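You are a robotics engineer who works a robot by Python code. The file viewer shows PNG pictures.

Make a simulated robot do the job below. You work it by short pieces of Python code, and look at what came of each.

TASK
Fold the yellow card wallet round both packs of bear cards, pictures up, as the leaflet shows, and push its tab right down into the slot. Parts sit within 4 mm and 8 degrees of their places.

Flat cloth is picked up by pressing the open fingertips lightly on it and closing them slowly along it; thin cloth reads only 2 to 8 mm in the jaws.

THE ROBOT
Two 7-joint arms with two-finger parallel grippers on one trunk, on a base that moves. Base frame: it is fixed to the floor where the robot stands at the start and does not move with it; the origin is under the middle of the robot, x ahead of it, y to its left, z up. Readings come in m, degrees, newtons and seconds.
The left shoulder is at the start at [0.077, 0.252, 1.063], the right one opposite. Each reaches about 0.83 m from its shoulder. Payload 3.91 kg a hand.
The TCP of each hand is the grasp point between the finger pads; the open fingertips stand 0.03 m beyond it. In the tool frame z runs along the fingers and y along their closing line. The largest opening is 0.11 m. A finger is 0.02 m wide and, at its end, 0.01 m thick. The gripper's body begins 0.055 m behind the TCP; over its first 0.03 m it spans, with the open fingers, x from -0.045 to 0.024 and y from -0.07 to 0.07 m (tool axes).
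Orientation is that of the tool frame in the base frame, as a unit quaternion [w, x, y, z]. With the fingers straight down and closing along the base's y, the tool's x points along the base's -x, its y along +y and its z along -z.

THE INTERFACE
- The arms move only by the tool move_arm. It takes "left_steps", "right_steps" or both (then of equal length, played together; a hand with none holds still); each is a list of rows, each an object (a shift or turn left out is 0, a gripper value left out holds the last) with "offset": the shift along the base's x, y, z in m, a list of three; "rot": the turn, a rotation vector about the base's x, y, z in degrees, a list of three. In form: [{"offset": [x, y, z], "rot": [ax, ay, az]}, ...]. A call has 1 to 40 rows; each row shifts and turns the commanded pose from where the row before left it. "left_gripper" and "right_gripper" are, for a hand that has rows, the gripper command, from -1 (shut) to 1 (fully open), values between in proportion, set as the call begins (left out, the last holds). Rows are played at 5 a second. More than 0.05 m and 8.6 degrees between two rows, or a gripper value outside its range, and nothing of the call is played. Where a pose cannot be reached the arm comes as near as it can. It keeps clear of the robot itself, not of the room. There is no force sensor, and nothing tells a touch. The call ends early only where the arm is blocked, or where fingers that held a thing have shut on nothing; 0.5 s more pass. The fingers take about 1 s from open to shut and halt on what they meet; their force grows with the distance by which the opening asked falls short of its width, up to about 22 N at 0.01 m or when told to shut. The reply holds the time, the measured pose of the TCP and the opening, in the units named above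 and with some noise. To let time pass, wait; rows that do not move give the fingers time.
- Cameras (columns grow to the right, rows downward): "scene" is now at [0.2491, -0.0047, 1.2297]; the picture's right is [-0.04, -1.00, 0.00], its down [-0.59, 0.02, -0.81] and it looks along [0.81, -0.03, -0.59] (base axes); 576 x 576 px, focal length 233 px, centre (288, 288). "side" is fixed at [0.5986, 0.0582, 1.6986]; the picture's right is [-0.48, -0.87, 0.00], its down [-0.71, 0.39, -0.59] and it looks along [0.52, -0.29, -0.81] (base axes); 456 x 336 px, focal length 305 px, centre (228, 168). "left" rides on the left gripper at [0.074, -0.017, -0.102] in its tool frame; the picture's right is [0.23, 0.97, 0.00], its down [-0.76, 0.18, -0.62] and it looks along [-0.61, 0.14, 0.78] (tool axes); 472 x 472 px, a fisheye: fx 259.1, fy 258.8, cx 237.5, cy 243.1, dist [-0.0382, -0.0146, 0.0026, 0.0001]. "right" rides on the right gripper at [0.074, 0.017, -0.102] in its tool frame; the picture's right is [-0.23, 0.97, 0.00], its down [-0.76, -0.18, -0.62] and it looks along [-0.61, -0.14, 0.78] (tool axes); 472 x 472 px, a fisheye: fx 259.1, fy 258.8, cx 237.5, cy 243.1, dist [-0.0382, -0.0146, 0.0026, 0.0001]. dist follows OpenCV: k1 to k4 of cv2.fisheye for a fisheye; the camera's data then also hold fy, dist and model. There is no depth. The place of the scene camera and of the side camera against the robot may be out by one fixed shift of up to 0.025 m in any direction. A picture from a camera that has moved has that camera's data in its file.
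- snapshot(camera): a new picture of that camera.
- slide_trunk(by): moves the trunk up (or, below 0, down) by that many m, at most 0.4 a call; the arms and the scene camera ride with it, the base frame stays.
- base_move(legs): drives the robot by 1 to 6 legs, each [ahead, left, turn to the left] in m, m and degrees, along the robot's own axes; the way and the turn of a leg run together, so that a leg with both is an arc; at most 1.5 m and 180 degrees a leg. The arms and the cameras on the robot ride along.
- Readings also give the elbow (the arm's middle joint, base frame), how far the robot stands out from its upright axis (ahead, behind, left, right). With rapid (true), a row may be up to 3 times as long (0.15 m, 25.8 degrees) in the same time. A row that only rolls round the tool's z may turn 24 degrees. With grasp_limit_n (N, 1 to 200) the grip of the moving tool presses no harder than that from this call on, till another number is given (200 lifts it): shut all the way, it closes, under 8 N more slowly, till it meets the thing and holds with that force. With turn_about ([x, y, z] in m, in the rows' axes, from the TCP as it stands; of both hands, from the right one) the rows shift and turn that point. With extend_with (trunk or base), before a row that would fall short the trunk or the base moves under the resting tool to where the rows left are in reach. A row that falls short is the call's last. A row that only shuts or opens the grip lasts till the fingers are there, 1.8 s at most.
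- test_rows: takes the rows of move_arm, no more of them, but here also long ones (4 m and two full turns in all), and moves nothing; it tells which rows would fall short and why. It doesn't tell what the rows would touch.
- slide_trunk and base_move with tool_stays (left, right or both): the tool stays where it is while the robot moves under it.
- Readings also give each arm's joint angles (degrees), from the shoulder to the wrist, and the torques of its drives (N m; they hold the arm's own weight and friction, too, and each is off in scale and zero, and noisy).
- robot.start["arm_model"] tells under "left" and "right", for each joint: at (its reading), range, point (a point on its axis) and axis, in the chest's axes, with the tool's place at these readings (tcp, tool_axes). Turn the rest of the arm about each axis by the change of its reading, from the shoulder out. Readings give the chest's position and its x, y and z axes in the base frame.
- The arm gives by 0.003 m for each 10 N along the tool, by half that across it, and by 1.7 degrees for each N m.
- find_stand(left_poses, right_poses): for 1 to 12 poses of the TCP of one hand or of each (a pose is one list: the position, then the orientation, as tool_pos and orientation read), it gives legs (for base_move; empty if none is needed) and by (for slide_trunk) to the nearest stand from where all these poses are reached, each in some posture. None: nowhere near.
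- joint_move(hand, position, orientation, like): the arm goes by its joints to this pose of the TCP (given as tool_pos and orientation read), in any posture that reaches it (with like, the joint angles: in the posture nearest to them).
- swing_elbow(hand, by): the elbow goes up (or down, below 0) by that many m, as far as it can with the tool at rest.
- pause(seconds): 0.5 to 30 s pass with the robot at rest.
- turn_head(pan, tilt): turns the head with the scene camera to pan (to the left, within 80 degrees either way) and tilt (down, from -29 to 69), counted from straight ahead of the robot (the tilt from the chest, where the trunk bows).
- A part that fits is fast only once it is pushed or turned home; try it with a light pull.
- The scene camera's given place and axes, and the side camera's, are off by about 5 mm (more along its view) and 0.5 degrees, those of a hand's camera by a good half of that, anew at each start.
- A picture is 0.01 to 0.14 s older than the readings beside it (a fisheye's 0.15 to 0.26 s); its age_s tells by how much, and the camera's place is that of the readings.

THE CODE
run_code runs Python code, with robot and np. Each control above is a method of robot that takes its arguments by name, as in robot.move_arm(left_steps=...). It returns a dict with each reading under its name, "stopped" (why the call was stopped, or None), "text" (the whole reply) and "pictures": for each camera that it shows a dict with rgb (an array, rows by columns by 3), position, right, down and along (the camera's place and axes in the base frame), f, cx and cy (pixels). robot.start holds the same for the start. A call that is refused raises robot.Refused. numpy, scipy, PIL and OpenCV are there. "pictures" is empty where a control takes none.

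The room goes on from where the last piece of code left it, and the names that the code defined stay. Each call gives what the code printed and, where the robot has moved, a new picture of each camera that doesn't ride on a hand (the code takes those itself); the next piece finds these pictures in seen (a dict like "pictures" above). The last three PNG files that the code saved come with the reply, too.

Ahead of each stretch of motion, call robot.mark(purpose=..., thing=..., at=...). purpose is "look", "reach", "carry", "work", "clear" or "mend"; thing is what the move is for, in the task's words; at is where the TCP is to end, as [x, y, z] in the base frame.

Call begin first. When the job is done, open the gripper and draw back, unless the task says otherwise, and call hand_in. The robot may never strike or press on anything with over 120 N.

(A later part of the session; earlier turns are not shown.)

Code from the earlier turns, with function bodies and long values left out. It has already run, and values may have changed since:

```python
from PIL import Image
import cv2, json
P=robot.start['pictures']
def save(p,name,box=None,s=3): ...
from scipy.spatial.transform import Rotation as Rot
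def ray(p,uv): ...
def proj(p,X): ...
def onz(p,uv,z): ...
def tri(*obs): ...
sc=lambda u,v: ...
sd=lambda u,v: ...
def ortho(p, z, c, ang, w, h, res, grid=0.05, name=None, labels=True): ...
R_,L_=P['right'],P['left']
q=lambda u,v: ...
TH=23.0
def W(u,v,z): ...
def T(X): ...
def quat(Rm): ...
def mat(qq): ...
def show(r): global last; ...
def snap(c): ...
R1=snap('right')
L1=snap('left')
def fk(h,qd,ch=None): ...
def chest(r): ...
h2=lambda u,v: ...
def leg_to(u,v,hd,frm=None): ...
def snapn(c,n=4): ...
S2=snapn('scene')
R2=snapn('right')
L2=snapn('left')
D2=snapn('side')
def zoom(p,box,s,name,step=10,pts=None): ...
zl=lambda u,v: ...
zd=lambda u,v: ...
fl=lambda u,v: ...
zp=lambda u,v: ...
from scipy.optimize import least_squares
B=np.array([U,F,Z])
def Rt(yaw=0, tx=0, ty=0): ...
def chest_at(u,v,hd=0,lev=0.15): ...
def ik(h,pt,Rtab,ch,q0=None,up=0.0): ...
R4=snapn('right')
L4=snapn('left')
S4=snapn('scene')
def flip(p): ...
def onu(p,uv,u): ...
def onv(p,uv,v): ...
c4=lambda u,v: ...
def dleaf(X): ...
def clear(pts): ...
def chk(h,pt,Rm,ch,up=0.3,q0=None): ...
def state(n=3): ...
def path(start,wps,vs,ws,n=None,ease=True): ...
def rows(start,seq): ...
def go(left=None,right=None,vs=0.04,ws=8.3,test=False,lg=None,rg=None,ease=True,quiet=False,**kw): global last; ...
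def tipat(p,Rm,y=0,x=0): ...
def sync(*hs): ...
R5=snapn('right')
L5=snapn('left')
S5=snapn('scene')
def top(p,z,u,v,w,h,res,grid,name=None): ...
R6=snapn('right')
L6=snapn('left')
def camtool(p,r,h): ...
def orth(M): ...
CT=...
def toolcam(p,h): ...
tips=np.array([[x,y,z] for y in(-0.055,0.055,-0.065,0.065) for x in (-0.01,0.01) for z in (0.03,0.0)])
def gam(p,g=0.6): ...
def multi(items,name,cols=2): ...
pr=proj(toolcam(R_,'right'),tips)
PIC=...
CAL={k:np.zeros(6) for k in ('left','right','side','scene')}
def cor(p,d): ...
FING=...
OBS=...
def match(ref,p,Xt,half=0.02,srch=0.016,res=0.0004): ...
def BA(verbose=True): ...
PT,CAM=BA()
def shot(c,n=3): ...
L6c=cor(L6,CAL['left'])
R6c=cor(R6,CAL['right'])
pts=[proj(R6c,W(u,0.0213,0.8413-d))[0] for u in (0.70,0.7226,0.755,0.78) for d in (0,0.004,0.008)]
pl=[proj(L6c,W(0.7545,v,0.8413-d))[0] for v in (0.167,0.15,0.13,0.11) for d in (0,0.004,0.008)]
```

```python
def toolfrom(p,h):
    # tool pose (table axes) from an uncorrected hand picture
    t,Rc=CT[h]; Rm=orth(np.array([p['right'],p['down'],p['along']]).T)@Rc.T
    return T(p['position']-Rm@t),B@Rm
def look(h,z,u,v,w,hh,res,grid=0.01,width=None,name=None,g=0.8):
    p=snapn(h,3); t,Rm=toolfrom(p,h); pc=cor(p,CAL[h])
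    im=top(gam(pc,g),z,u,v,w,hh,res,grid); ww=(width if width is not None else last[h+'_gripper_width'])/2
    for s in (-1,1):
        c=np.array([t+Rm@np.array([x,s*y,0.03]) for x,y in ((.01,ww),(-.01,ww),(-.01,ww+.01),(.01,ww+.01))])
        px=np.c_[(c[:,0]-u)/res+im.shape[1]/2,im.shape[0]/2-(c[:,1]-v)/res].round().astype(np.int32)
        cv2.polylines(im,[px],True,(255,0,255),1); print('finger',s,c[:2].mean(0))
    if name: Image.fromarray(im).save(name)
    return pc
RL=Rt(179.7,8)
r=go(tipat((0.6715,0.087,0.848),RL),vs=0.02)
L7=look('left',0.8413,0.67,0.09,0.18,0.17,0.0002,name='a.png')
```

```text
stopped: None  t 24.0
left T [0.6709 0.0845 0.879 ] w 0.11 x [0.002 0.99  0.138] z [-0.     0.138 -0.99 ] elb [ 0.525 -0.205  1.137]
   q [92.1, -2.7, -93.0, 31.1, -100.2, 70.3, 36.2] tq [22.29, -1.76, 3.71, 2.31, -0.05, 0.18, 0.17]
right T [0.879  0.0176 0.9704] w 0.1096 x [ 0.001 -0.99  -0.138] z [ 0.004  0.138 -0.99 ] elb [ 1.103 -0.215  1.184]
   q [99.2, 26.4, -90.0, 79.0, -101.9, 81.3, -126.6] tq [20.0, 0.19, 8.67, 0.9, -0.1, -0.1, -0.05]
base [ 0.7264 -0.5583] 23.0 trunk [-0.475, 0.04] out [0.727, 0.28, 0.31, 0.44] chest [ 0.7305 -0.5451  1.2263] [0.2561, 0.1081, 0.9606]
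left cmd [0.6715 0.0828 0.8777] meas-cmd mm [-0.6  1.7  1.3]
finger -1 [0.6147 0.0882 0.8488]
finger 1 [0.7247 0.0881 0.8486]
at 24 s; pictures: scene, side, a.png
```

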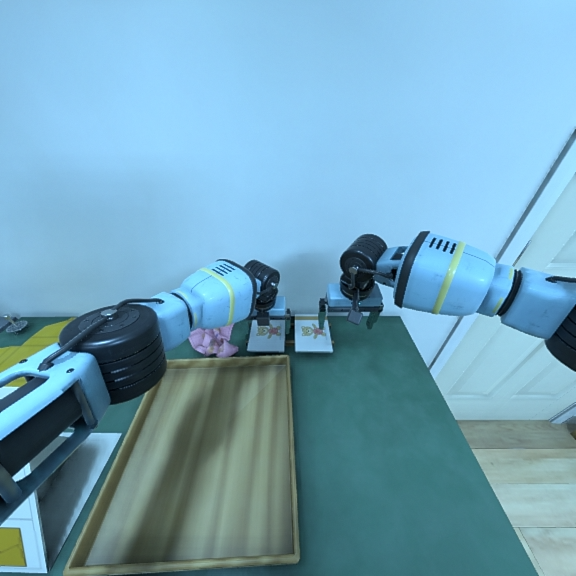

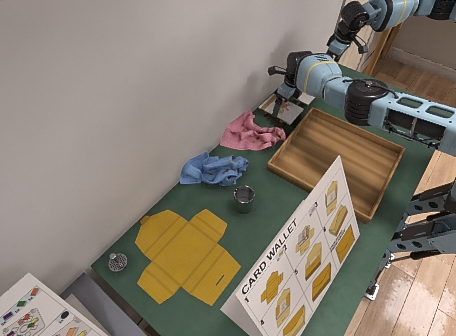

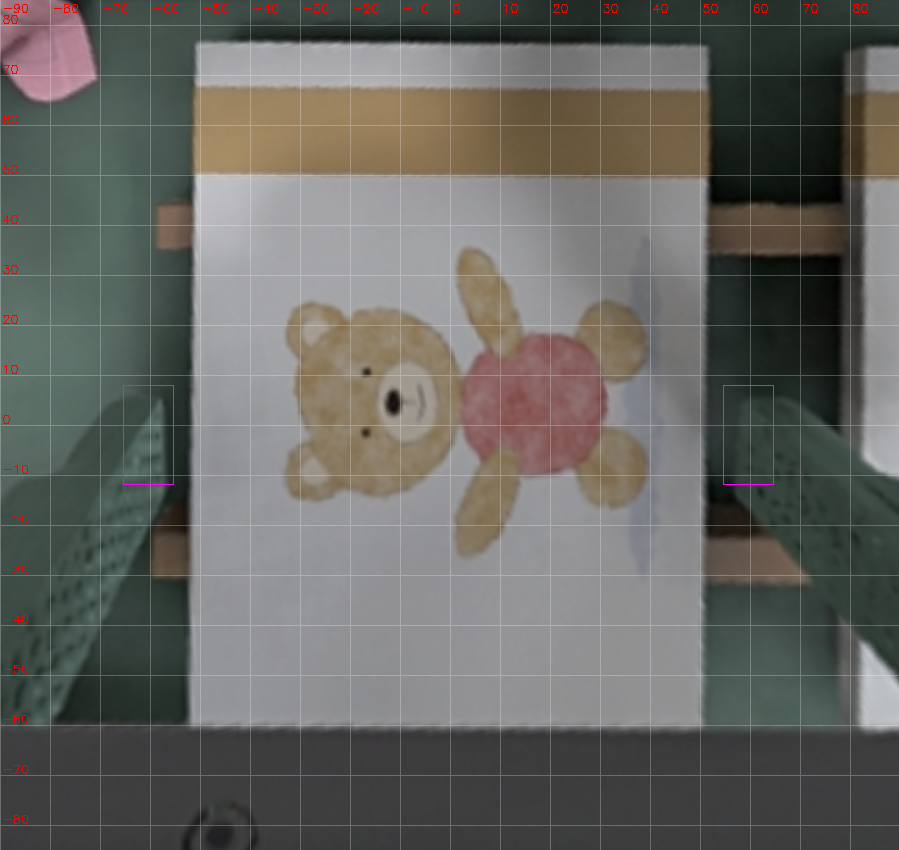

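```python
def grip(h,w,lim=None,n=1):
    a={h+'_steps':[{'offset':[0,0,0]}]*n,h+'_gripper':float(np.clip(w/0.055-1,-1,1))}
    if lim: a['grasp_limit_n']=lim
    global last; last=robot.move_arm(**a); print(h,'width',last[h+'_gripper_width'],last['stopped']); return last
r=go(tipat((0.6715,0.087,0.8335),RL),vs=0.01,quiet=True)
grip('left',0,18)
robot.mark(purpose='carry',thing='first pack of bear cards',at=list(W(0.0,0.0,0.85)))
if last['left_gripper_width']>0.095:
    r=go(tipat((0.668,0.075,0.87),RL),vs=0.02)
save(snap('left'),'a.png',None,2)
```

```text
left cmd [0.6715 0.0828 0.8632] meas-cmd mm [-1.3  0.6  1.4]
left width 0.1033 None
stopped: None  t 26.9
left T [0.6671 0.0718 0.9004] w 0.1033 x [0.002 0.99  0.138] z [-0.     0.138 -0.99 ] elb [ 0.493 -0.196  1.152]
   q [94.4, 3.2, -93.4, 43.9, -100.8, 72.8, 43.0] tq [23.08, -2.11, 5.21, 1.69, -0.11, 0.28, 0.06]
right T [0.8791 0.0177 0.9702] w 0.1096 x [ 0.    -0.991 -0.135] z [ 0.005  0.135 -0.991] elb [ 1.105 -0.219  1.184]
   q [99.2, 26.4, -90.0, 79.0, -101.9, 81.2, -126.6] tq [20.09, -0.04, 8.64, 0.8, -0.17, -0.08, -0.01]
base [ 0.7264 -0.5583] 23.0 trunk [-0.475, 0.04] out [0.715, 0.28, 0.314, 0.44] chest [ 0.7306 -0.545   1.2263] [0.2562, 0.1081, 0.9606]
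left cmd [0.668  0.0708 0.8997] meas-cmd mm [-0.9  1.   0.7]
at 27 s; pictures: scene, side, a.png
```

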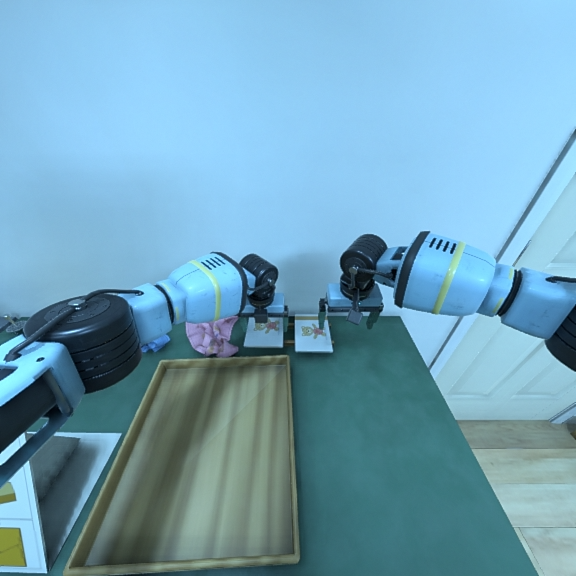

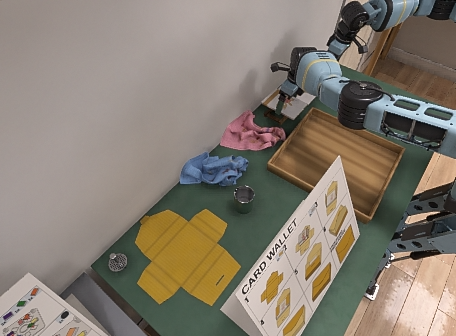

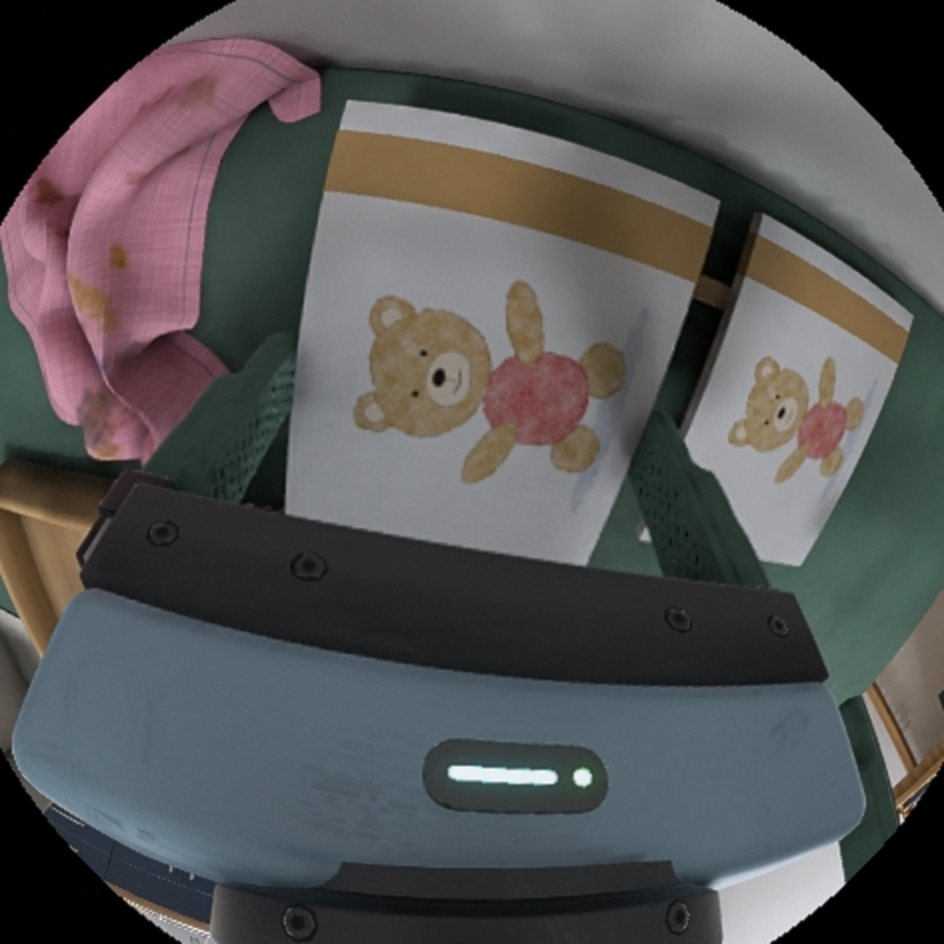

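```python
Rz=lambda d:Rot.from_euler('z',d,degrees=True).as_matrix()
RLp=Rz(-90)@RL; RR=Rt(-0.3,8); RRp=Rz(-90)@RR
wl=[tipat((0.62,0.02,0.96),Rz(-15)@RL),tipat((0.59,-0.03,1.04),RLp)]
wr=[tipat((0.86,0.05,0.92),RR),tipat((0.807,0.086,0.88),RR),tipat((0.807,0.086,0.848),RR)]
robot.mark(purpose='reach',thing='second pack of bear cards',at=list(W(0.806,0.083,0.864)))
r=go(wl,wr,ws=7)
R7=look('right',0.8413,0.806,0.09,0.18,0.17,0.0002,name='a.png')
```

```text
stopped: None  t 30.6
left T [ 0.5845 -0.0276  1.07  ] w 0.1033 x [0.991 0.001 0.137] z [ 0.137  0.002 -0.991] elb [ 0.325 -0.226  1.231]
   q [107.8, 32.4, -86.0, 87.4, -84.5, 88.3, -34.7] tq [20.79, -1.55, 9.04, 1.16, 0.21, 0.25, 0.1]
right T [0.8055 0.0844 0.8774] w 0.1096 x [-0.008 -0.99  -0.14 ] z [ 0.003  0.14  -0.99 ] elb [ 0.953 -0.204  1.133]
   q [91.6, 0.4, -91.0, 35.1, -102.7, 71.1, -142.7] tq [21.75, -1.75, 5.11, 0.65, -0.07, -0.19, -0.07]
base [ 0.7264 -0.5583] 23.0 trunk [-0.475, 0.04] out [0.679, 0.28, 0.475, 0.308] chest [ 0.7297 -0.5449  1.2261] [0.2577, 0.1087, 0.9601]
left cmd [ 0.5858 -0.03    1.0697] meas-cmd mm [-1.3  2.4  0.3]
right cmd [0.807  0.0818 0.8777] meas-cmd mm [-1.5  2.6 -0.3]
finger -1 [0.8597 0.0894 0.85  ]
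finger 1 [0.7501 0.09   0.8497]
at 31 s; pictures: scene, side, a.png
```

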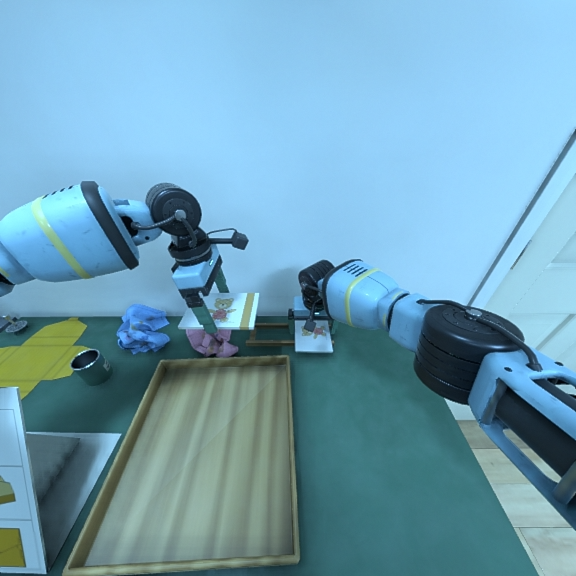

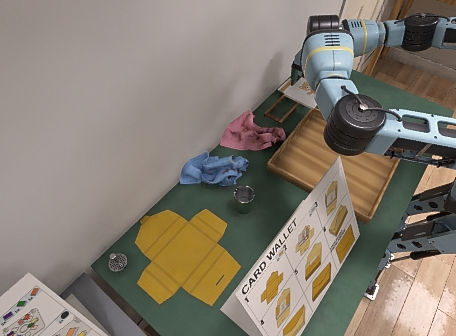

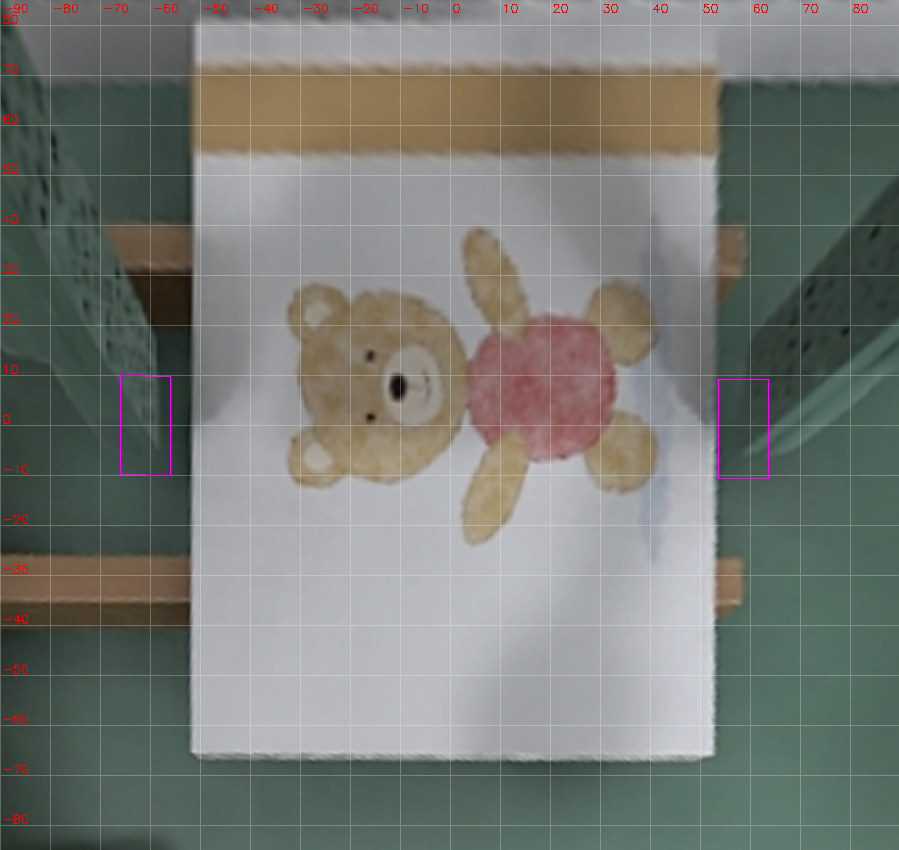

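```python
r=go([tipat((0.8085,0.0865,0.845),RR),tipat((0.8085,0.0865,0.8355),RR)],None,test=True) if False else None
r=go(None,[tipat((0.8085,0.0865,0.845),RR),tipat((0.8085,0.0865,0.8355),RR)],vs=0.008,quiet=True)
grip('right',0,18)
robot.mark(purpose='carry',thing='both packs of bear cards',at=list(W(0.007,0.0,0.85)))
if last['right_gripper_width']>0.095:
    r=go(None,[tipat((0.81,0.078,0.875),RR),tipat((0.84,0.03,0.96),Rz(-15)@RR),tipat((0.90,-0.03,1.04),RRp)],ws=7)
save(snap('right'),'a.png',None,2)
for bu in (0.03,0.0,-0.03):
    ch=chest_at(bu,-0.558,0,0.15);print(bu)
    chk('left',*tipat((0.0,0.0,0.82),RLp),ch,up=0,q0=np.array(last['left_joint angles']))
    chk('right',*tipat((0.0,0.0,0.826),RRp),ch,up=0.,q0=np.array(last['right_joint angles']))
    chk('right',*tipat((0.0,0.0,0.826),RRp),ch,up=0.5)
```

```text
right cmd [0.8085 0.0823 0.8652] meas-cmd mm [-1.1  1.8  0.4]
right width 0.1032 None
stopped: None  t 36.4
left T [ 0.5855 -0.028   1.0711] w 0.1033 x [ 0.991 -0.008  0.137] z [ 0.137 -0.001 -0.991] elb [ 0.325 -0.226  1.231]
   q [108.0, 32.4, -85.8, 87.3, -84.4, 88.5, -35.2] tq [20.24, -0.61, 8.4, 1.55, 0.11, 0.14, 0.1]
right T [ 0.8941 -0.0297  1.0692] w 0.1032 x [-0.991  0.005 -0.134] z [ 0.134  0.003 -0.991] elb [ 1.111 -0.219  1.233]
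   q [108.4, 27.9, -86.6, 85.7, -92.8, 101.0, -32.5] tq [20.53, -0.56, 9.14, -0.18, -0.04, 0.24, -0.08]
base [ 0.7264 -0.5583] 23.0 trunk [-0.475, 0.04] out [0.598, 0.28, 0.475, 0.45] chest [ 0.7298 -0.5446  1.2256] [0.2593, 0.1093, 0.9596]
right cmd [ 0.8958 -0.03    1.0697] meas-cmd mm [-1.7  0.3 -0.5]
0.03
left [-0.004 -0.     0.85 ] q [ 89.   9. -93.  59. -97.  70. -40.] err 0.0 0.0 elb [-0.25 -0.21  1.12] clr 0.079
right [-0.004 -0.     0.856] q [  90.  -16. -100.   28.  -98.   80.  -42.] err 0.0 0.0 elb [ 0.16 -0.23  1.13] clr -0.042
right [-0.004 -0.     0.856] q [  99.  -21. -137.   28.  -58.   70.  -44.] err 0.0 0.0 elb [ 0.15 -0.23  1.16] clr -0.012
0.0
left [-0.004 -0.     0.85 ] q [ 90.   4. -95.  54. -95.  69. -40.] err 0.0 0.0 elb [-0.25 -0.2   1.12] clr 0.08
right [-0.004 -0.     0.856] q [  91.   -8.  -99.   41. -100.   81.  -38.] err 0.0 0.0 elb [ 0.18 -0.21  1.13] clr -0.043
right [-0.004 -0.     0.856] q [ 102.  -13. -130.   41.  -67.   68.  -40.] err 0.0 0.0 elb [ 0.16 -0.21  1.17] clr 0.002
-0.03
left [-0.004 -0.     0.85 ] q [ 90.  -2. -96.  48. -94.  69. -40.] err 0.0 0.0 elb [-0.24 -0.21  1.12] clr 0.079
right [-0.004 -0.     0.856] q [  91.   -1.  -98.   49. -102.   81.  -37.] err 0.0 0.0 elb [ 0.18 -0.21  1.13] clr -0.043
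right [-0.004 -0.     0.856] q [ 106.   -9. -137.   49.  -61.   63.  -39.] err 0.0001 0.0 elb [ 0.15 -0.2   1.2 ] clr 0.026
at 36 s; pictures: scene, side, a.png
```

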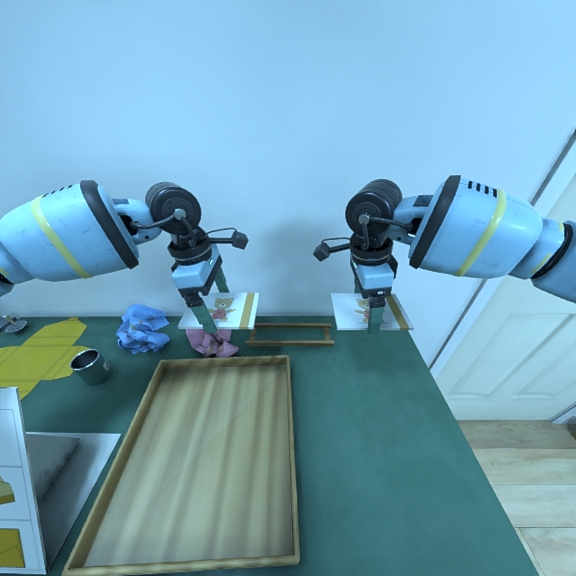

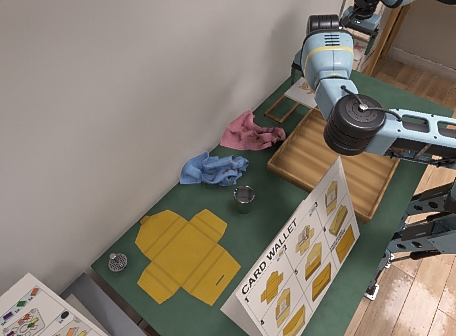

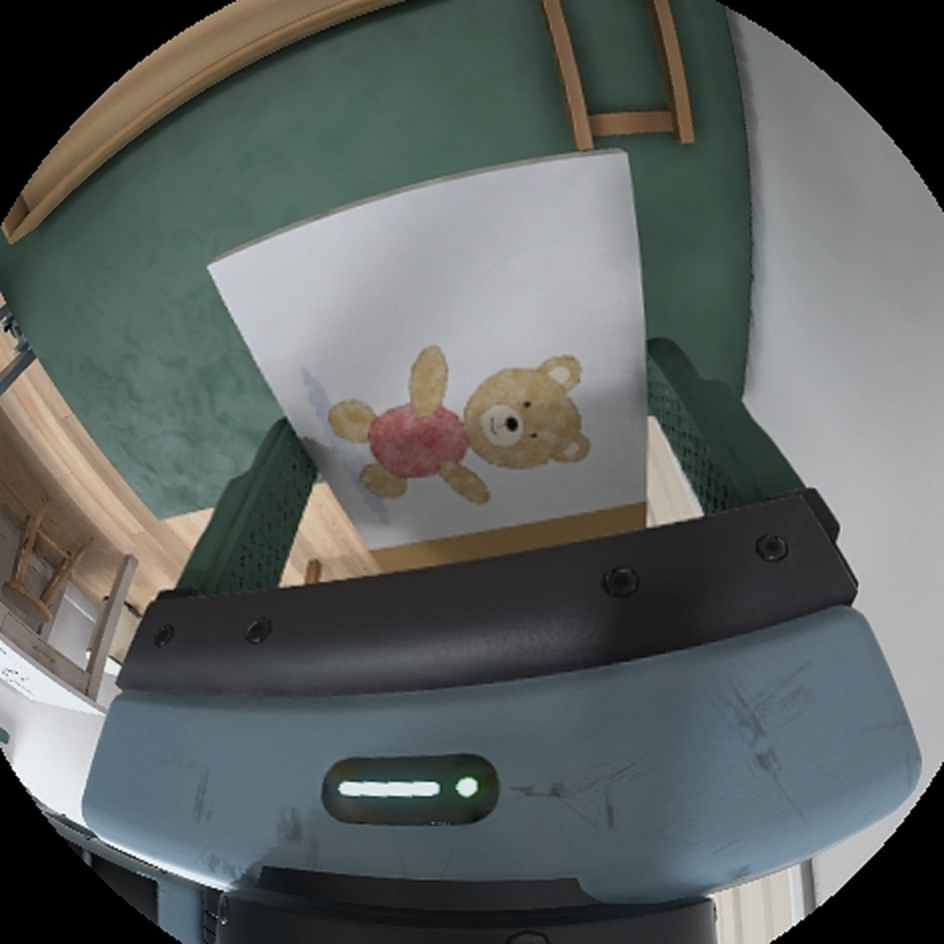

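```python
print('green leg foot',T(onz(CAM['R0'],q(665,298),0)),T(onz(CAM['R0'],q(686,291),0)),'gray',T(onz(CAM['R0'],q(713,268),0)),T(onz(CAM['R0'],q(735,260),0)))
print('table FL',T(onz(CAM['L2'],fl(453,1100),0.819)),'gray',T(onz(CAM['L2'],fl(424,1087),0.819)), 'FR',T(onz(CAM['R4'],fl(937,965),0.819)))
print('gray leaflet BR',T(onz(CAM['L2'],fl(506,606),0.819)), T(tri((CAM['S0'],(166.5,180)),(CAM['R2'],fl(55,396)))[0]))
for lev in (0.15,0.185):
  for bu,hd in ((-0.04,0),(-0.08,0),(-0.12,0)):
    ch=chest_at(bu,-0.555,hd,lev);print(lev,bu,hd)
    chk('left',*tipat((0.0,0.0,0.82),RLp),ch,up=0,q0=np.array(last['left_joint angles']))
    chk('right',*tipat((0.0,0.0,0.826),RRp),ch,up=0.5)
```

```text
green leg foot [-0.1317 -0.4148  0.    ] [-0.1709 -0.4051  0.    ] gray [-0.2367 -0.4158  0.    ] [-0.2794 -0.4078  0.    ]
table FL [-0.183  -0.4504  0.819 ] gray [-0.2053 -0.4474  0.819 ] FR [ 1.1117 -0.4493  0.819 ]
gray leaflet BR [-0.2614 -0.0272  0.819 ] [-0.2623  0.1167  1.0822]
0.15 -0.04 0
left [-0.004 -0.     0.85 ] q [ 90.  -3. -97.  47. -93.  68. -40.] err 0.0 0.0 elb [-0.25 -0.2   1.12] clr 0.08
right [-0.004 -0.     0.856] q [ 111.  -11. -147.   52.  -50.   57.  -42.] err 0.0 0.0 elb [ 0.13 -0.2   1.22] clr 0.046
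0.15 -0.08 0
left [-0.004 -0.     0.85 ] q [ 90. -12. -98.  35. -90.  68. -43.] err 0.0 0.0 elb [-0.23 -0.22  1.12] clr 0.07
right [-0.004 -0.     0.856] q [ 105.    3. -126.   59.  -77.   65.  -35.] err 0.0001 0.0 elb [ 0.16 -0.19  1.19] clr 0.024
0.15 -0.12 0
left [-0.004 -0.     0.85 ] q [ 87. -23. -90.  18. -97.  69. -49.] err 0.0043 1.1 elb [-0.21 -0.24  1.12] clr 0.052
right [-0.004 -0.     0.856] q [ 114.   -0. -147.   64.  -55.   52.  -42.] err 0.0 0.0 elb [ 0.11 -0.19  1.24] clr 0.065
0.185 -0.04 0
left [-0.004 -0.     0.85 ] q [ 83.  -9. -98.  32. -91.  66. -49.] err 0.0 0.0 elb [-0.21 -0.23  1.14] clr 0.056
right [-0.004 -0.     0.856] q [  98.  -13. -147.   40.  -51.   59.  -46.] err 0.0 0.0 elb [ 0.12 -0.21  1.21] clr 0.034
0.185 -0.08 0
left [-0.004 -0.     0.85 ] q [ 80. -22. -91.  11. -95.  66. -57.] err 0.0037 0.9 elb [-0.18 -0.26  1.14] clr 0.028
right [-0.004 -0.     0.856] q [  93.    1. -120.   49.  -83.   67.  -40.] err 0.0 0.0 elb [ 0.15 -0.21  1.19] clr 0.014
0.185 -0.12 0
left [-0.004 -0.     0.85 ] q [ 80. -23. -90.  16. -99.  63. -51.] err 0.0155 3.7 elb [-0.21 -0.26  1.14] clr 0.046
right [-0.004 -0.     0.856] q [ 102.    1. -141.   55.  -63.   56.  -43.] err 0.0 0.0 elb [ 0.12 -0.2   1.23] clr 0.054
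at 36 s; pictures: none, as the robot has not moved
```

```python
r=robot.base_move(legs=[leg_to(-0.055,-0.558,TH)]);show(r);sync()
R8=snapn('right');L8=snapn('left');S8=snapn('scene')
save(R8,'a.png',None,2.2);save(L8,'b.png',None,2.2)
```

```text
stopped: stopped in leg 1: the robot was blocked (the scanner: something stands in the base's way); the commanded pose is now the measured one  t 46.1
left T [-0.0107 -0.0247  1.0706] w 0.1033 x [ 0.991 -0.011  0.136] z [ 0.136  0.    -0.991] elb [-0.271 -0.22   1.23 ]
   q [108.0, 32.4, -85.8, 87.3, -84.4, 88.5, -35.2] tq [19.96, -0.6, 8.92, 1.41, 0.14, 0.15, 0.11]
right T [ 0.299  -0.0271  1.0698] w 0.1032 x [-0.991  0.008 -0.136] z [ 0.136  0.001 -0.991] elb [ 0.517 -0.217  1.234]
   q [108.3, 27.9, -86.6, 85.7, -92.9, 101.0, -32.5] tq [19.85, -0.28, 8.95, 0.37, -0.11, 0.09, -0.03]
base [ 0.1307 -0.5583] 22.6 trunk [-0.474, 0.04] out [0.598, 0.28, 0.475, 0.45] chest [ 0.1323 -0.5414  1.2256] [0.2598, 0.1081, 0.9596]
at 46 s; pictures: scene, side, a.png, b.png
```

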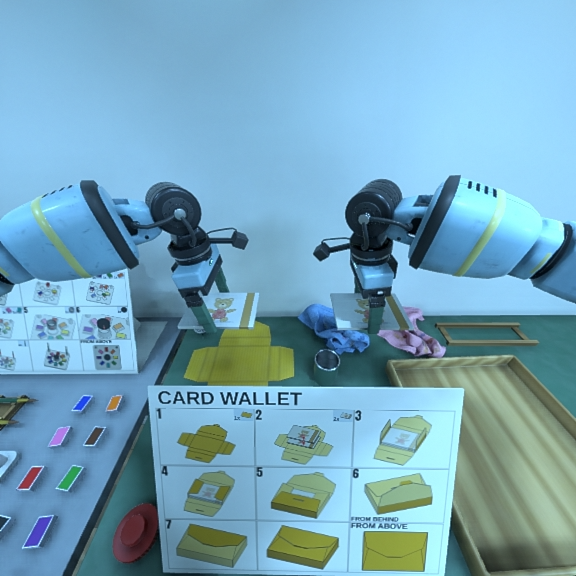

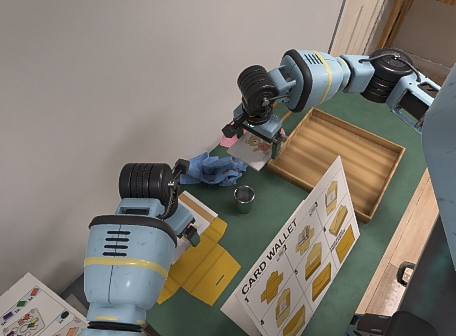

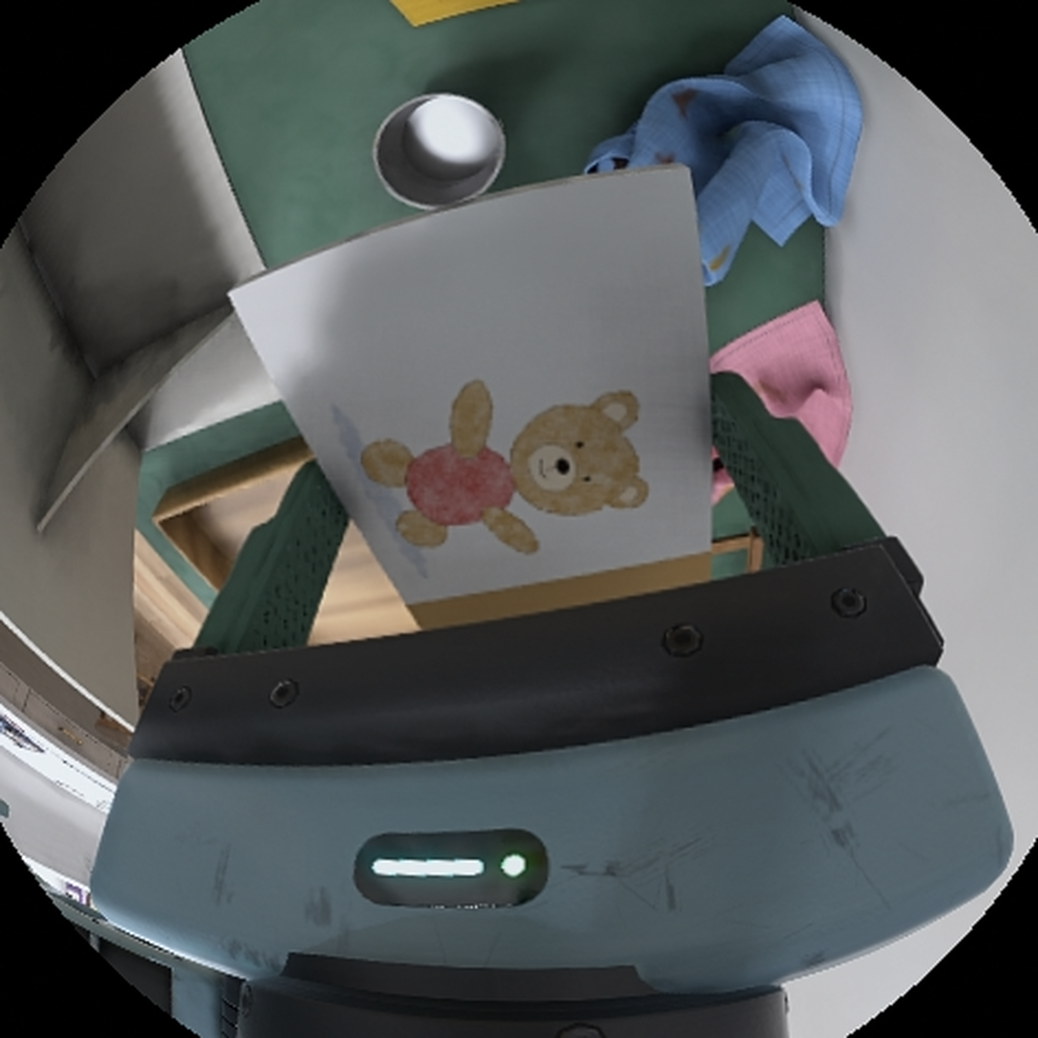

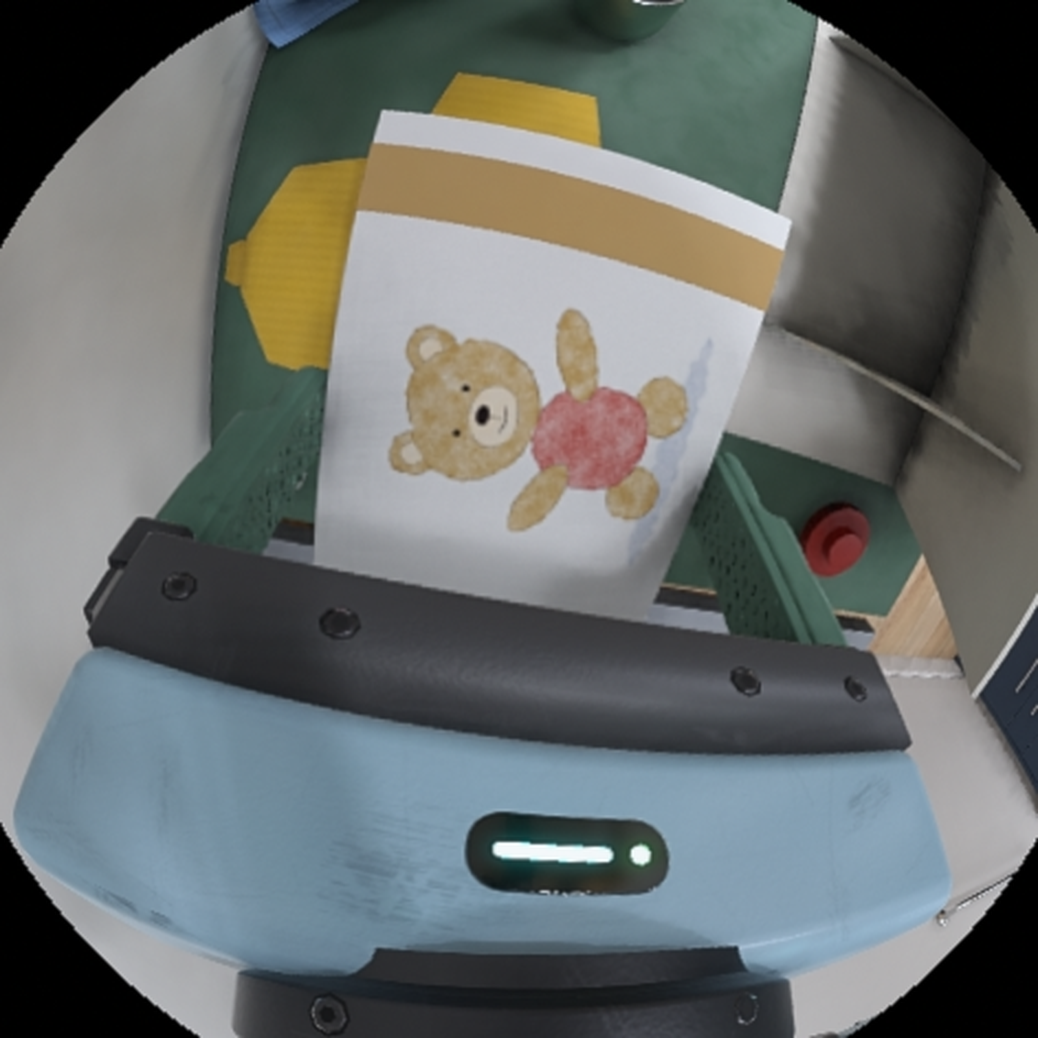

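```python
D8=shot('side');S8c=cor(S8,CAL['scene']);L8c=cor(L8,CAL['left']);R8c=cor(R8,CAL['right'])
pts=[proj(D8,W(u,v,0.819))[0] for u in (-0.07,0.03,0.13,0.23,0.33) for v in np.arange(-0.45,-0.6,-0.025)]
zoom(gam(D8),(320,80,456,336),5,'a.png',pts=pts)
Image.fromarray(np.hstack([top(p,0.82,0.0,0.01,0.36,0.38,0.0005,0.02) for p in (S8c,L8c)])).save('b.png')
for bu,bv,hd,lev in ((0.13,-0.558,0,0.15),(0.13,-0.558,0,0.08),(0.13,-0.57,15,0.15),(0.10,-0.6,25,0.15),(0.05,-0.62,30,0.15),(-0.1,-0.62,15,0.15),(-0.2,-0.62,0,0.15),(-0.2,-0.62,0,0.08)):
    print(bu,bv,hd,lev,end=' ');chk('right',*tipat((0.0,0.0,0.826),RRp),chest_at(bu,bv,hd,lev),up=0.5,q0=np.array([105,-5,-140,50,-55,60,-40.]))
chk('left',*tipat((0.0,0.0,0.82),RLp),chest(last),up=0,q0=np.array(last['left_joint angles']))
```

```text
0.13 -0.558 0 0.15 right [-0.004 -0.     0.856] q [  87.  -23.  -90.   27. -110.   76.  -37.] err 0.0293 7.7 elb [ 0.22 -0.25  1.12] clr -0.038
0.13 -0.558 0 0.08 right [-0.004 -0.     0.856] q [ 102.  -23.  -90.   32. -104.   86.  -34.] err 0.0145 3.9 elb [ 0.22 -0.21  1.09] clr -0.084
0.13 -0.57 15 0.15 right [-0.004 -0.     0.856] q [  98.  -19. -147.   21.  -45.   72.  -41.] err 0.0001 0.0 elb [ 0.17 -0.21  1.15] clr -0.023
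0.1 -0.6 25 0.15 right [-0.004 -0.     0.856] q [ 110.    2. -147.   51.  -49.   59.  -31.] err 0.0 0.0 elb [ 0.17 -0.16  1.21] clr 0.052
0.05 -0.62 30 0.15 right [-0.004 -0.     0.856] q [ 114.   17. -147.   65.  -57.   54.  -28.] err 0.0 0.0 elb [ 0.16 -0.14  1.24] clr 0.082
-0.1 -0.62 15 0.15 right [-0.004 -0.     0.856] q [ 114.   15. -147.   64.  -57.   53.  -41.] err 0.0 0.0 elb [ 0.12 -0.19  1.24] clr 0.063
-0.2 -0.62 0 0.15 right [-0.004 -0.     0.856] q [ 107.    4. -147.   43.  -50.   59.  -62.] err 0.0 0.0 elb [ 0.06 -0.25  1.2 ] clr 0.015
-0.2 -0.62 0 0.08 right [-0.004 -0.     0.856] q [ 128.    8. -147.   62.  -51.   59.  -55.] err 0.0 0.0 elb [ 0.08 -0.24  1.2 ] clr 0.024
left [-0.004 -0.     0.85 ] q [ 88.  25. -92.  70. -97.  70. -44.] err 0.0 0.0 elb [-0.23 -0.22  1.12] clr 0.068
at 46 s; pictures: a.png, b.png
```

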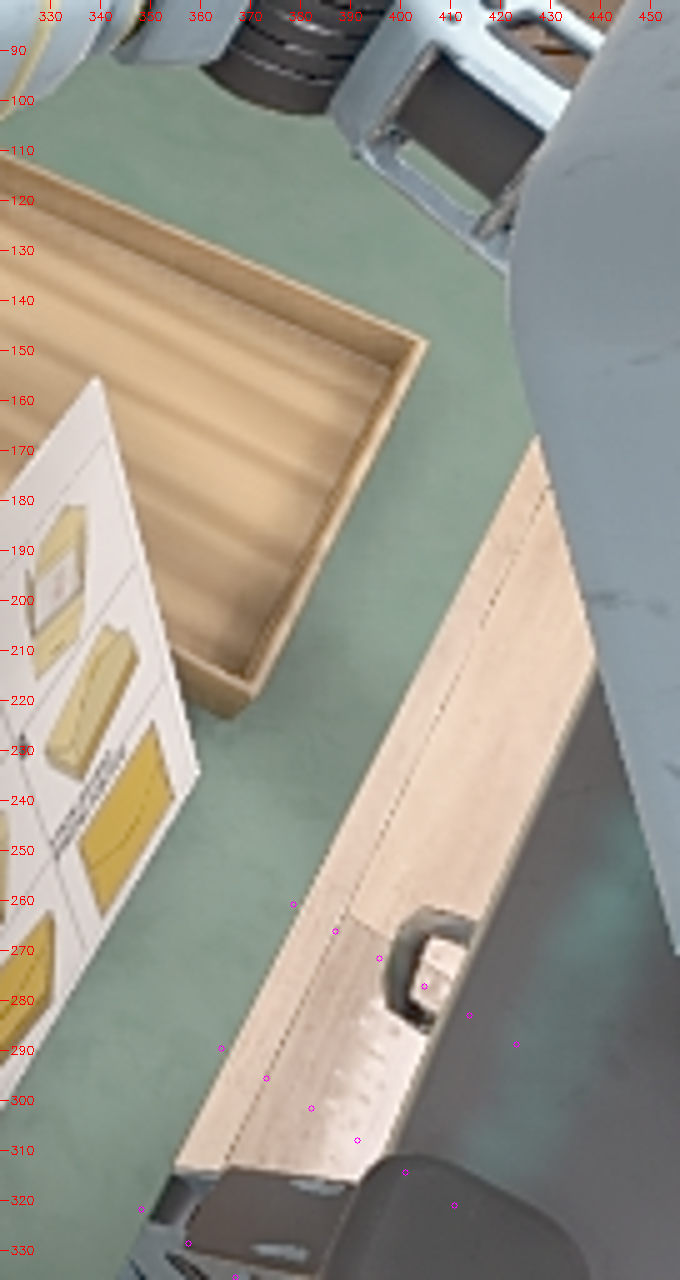

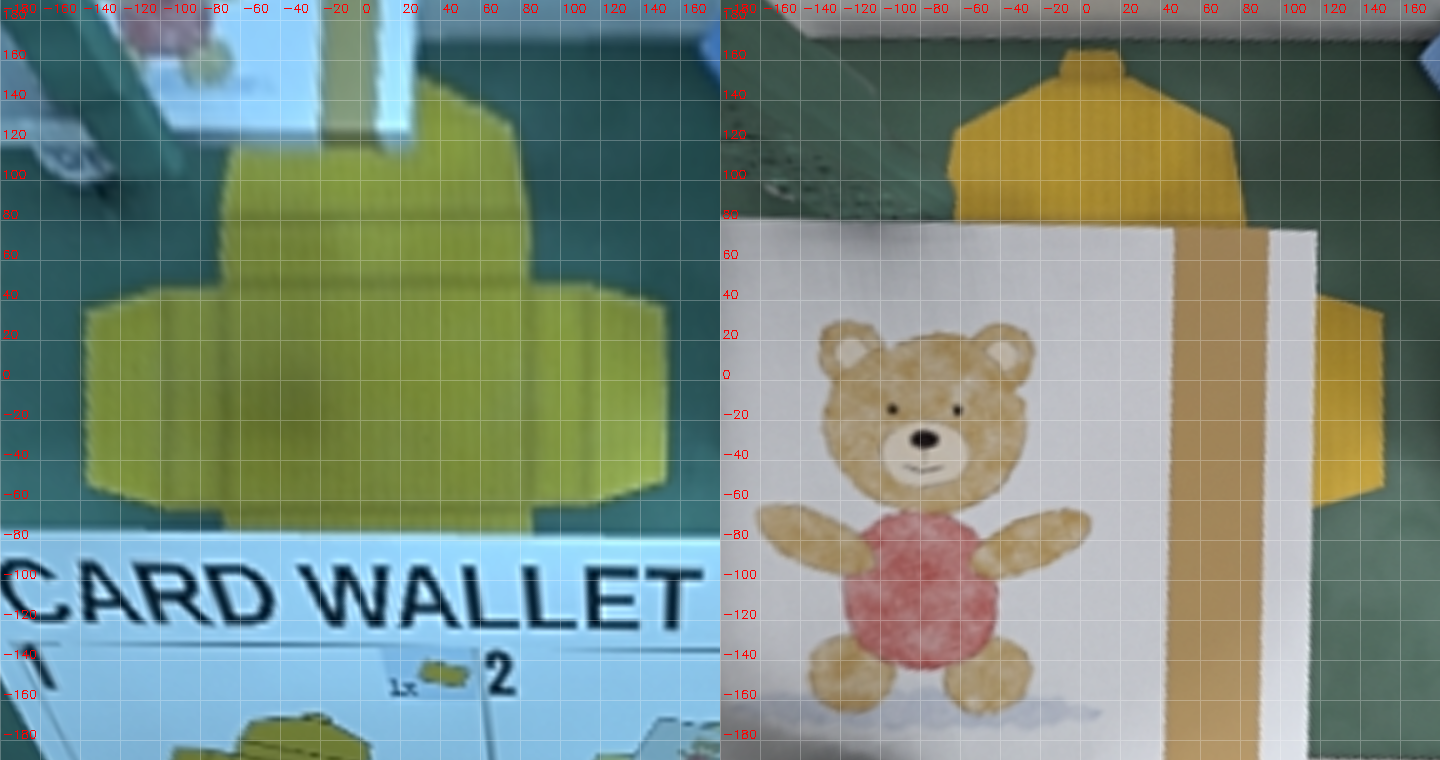

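```python
robot.mark(purpose='carry',thing='first pack of bear cards',at=list(W(-0.004,0.0015,0.852)))
RLp=Rz(-89.7)@RL
r=go(tipat((0.0005,0.0015,0.838),RLp),vs=0.035)
L9=snapn('left');L9c=cor(L9,CAL['left']);print(toolfrom(L9,'left')[0])
save(L9,'a.png',None,2.5)
top(L9c,0.82,0.03,0.01,0.3,0.36,0.0003,0.01,'b.png');
```

```text
stopped: None  t 48.1
left T [-0.003   0.0022  0.8655] w 0.1033 x [ 0.99  -0.003  0.138] z [ 0.138  0.    -0.99 ] elb [-0.231 -0.219  1.131]
   q [90.0, 25.1, -91.9, 71.2, -95.8, 71.2, -43.7] tq [21.01, -0.33, 7.53, 3.4, 0.11, 0.11, 0.11]
right T [ 0.2989 -0.0271  1.0699] w 0.1032 x [-0.991  0.008 -0.136] z [ 0.136  0.001 -0.991] elb [ 0.517 -0.217  1.234]
   q [108.4, 27.9, -86.6, 85.7, -92.9, 101.0, -32.5] tq [19.7, -0.19, 8.96, 0.15, -0.08, 0.14, -0.05]
base [ 0.1307 -0.5583] 22.6 trunk [-0.474, 0.04] out [0.624, 0.28, 0.435, 0.45] chest [ 0.1323 -0.5414  1.2256] [0.2598, 0.1081, 0.9596]
left cmd [-0.0037  0.0015  0.8677] meas-cmd mm [ 0.6  0.8 -2.2]
[-0.0027  0.0019  0.8678]
at 48 s; pictures: scene, side, a.png, b.png
```

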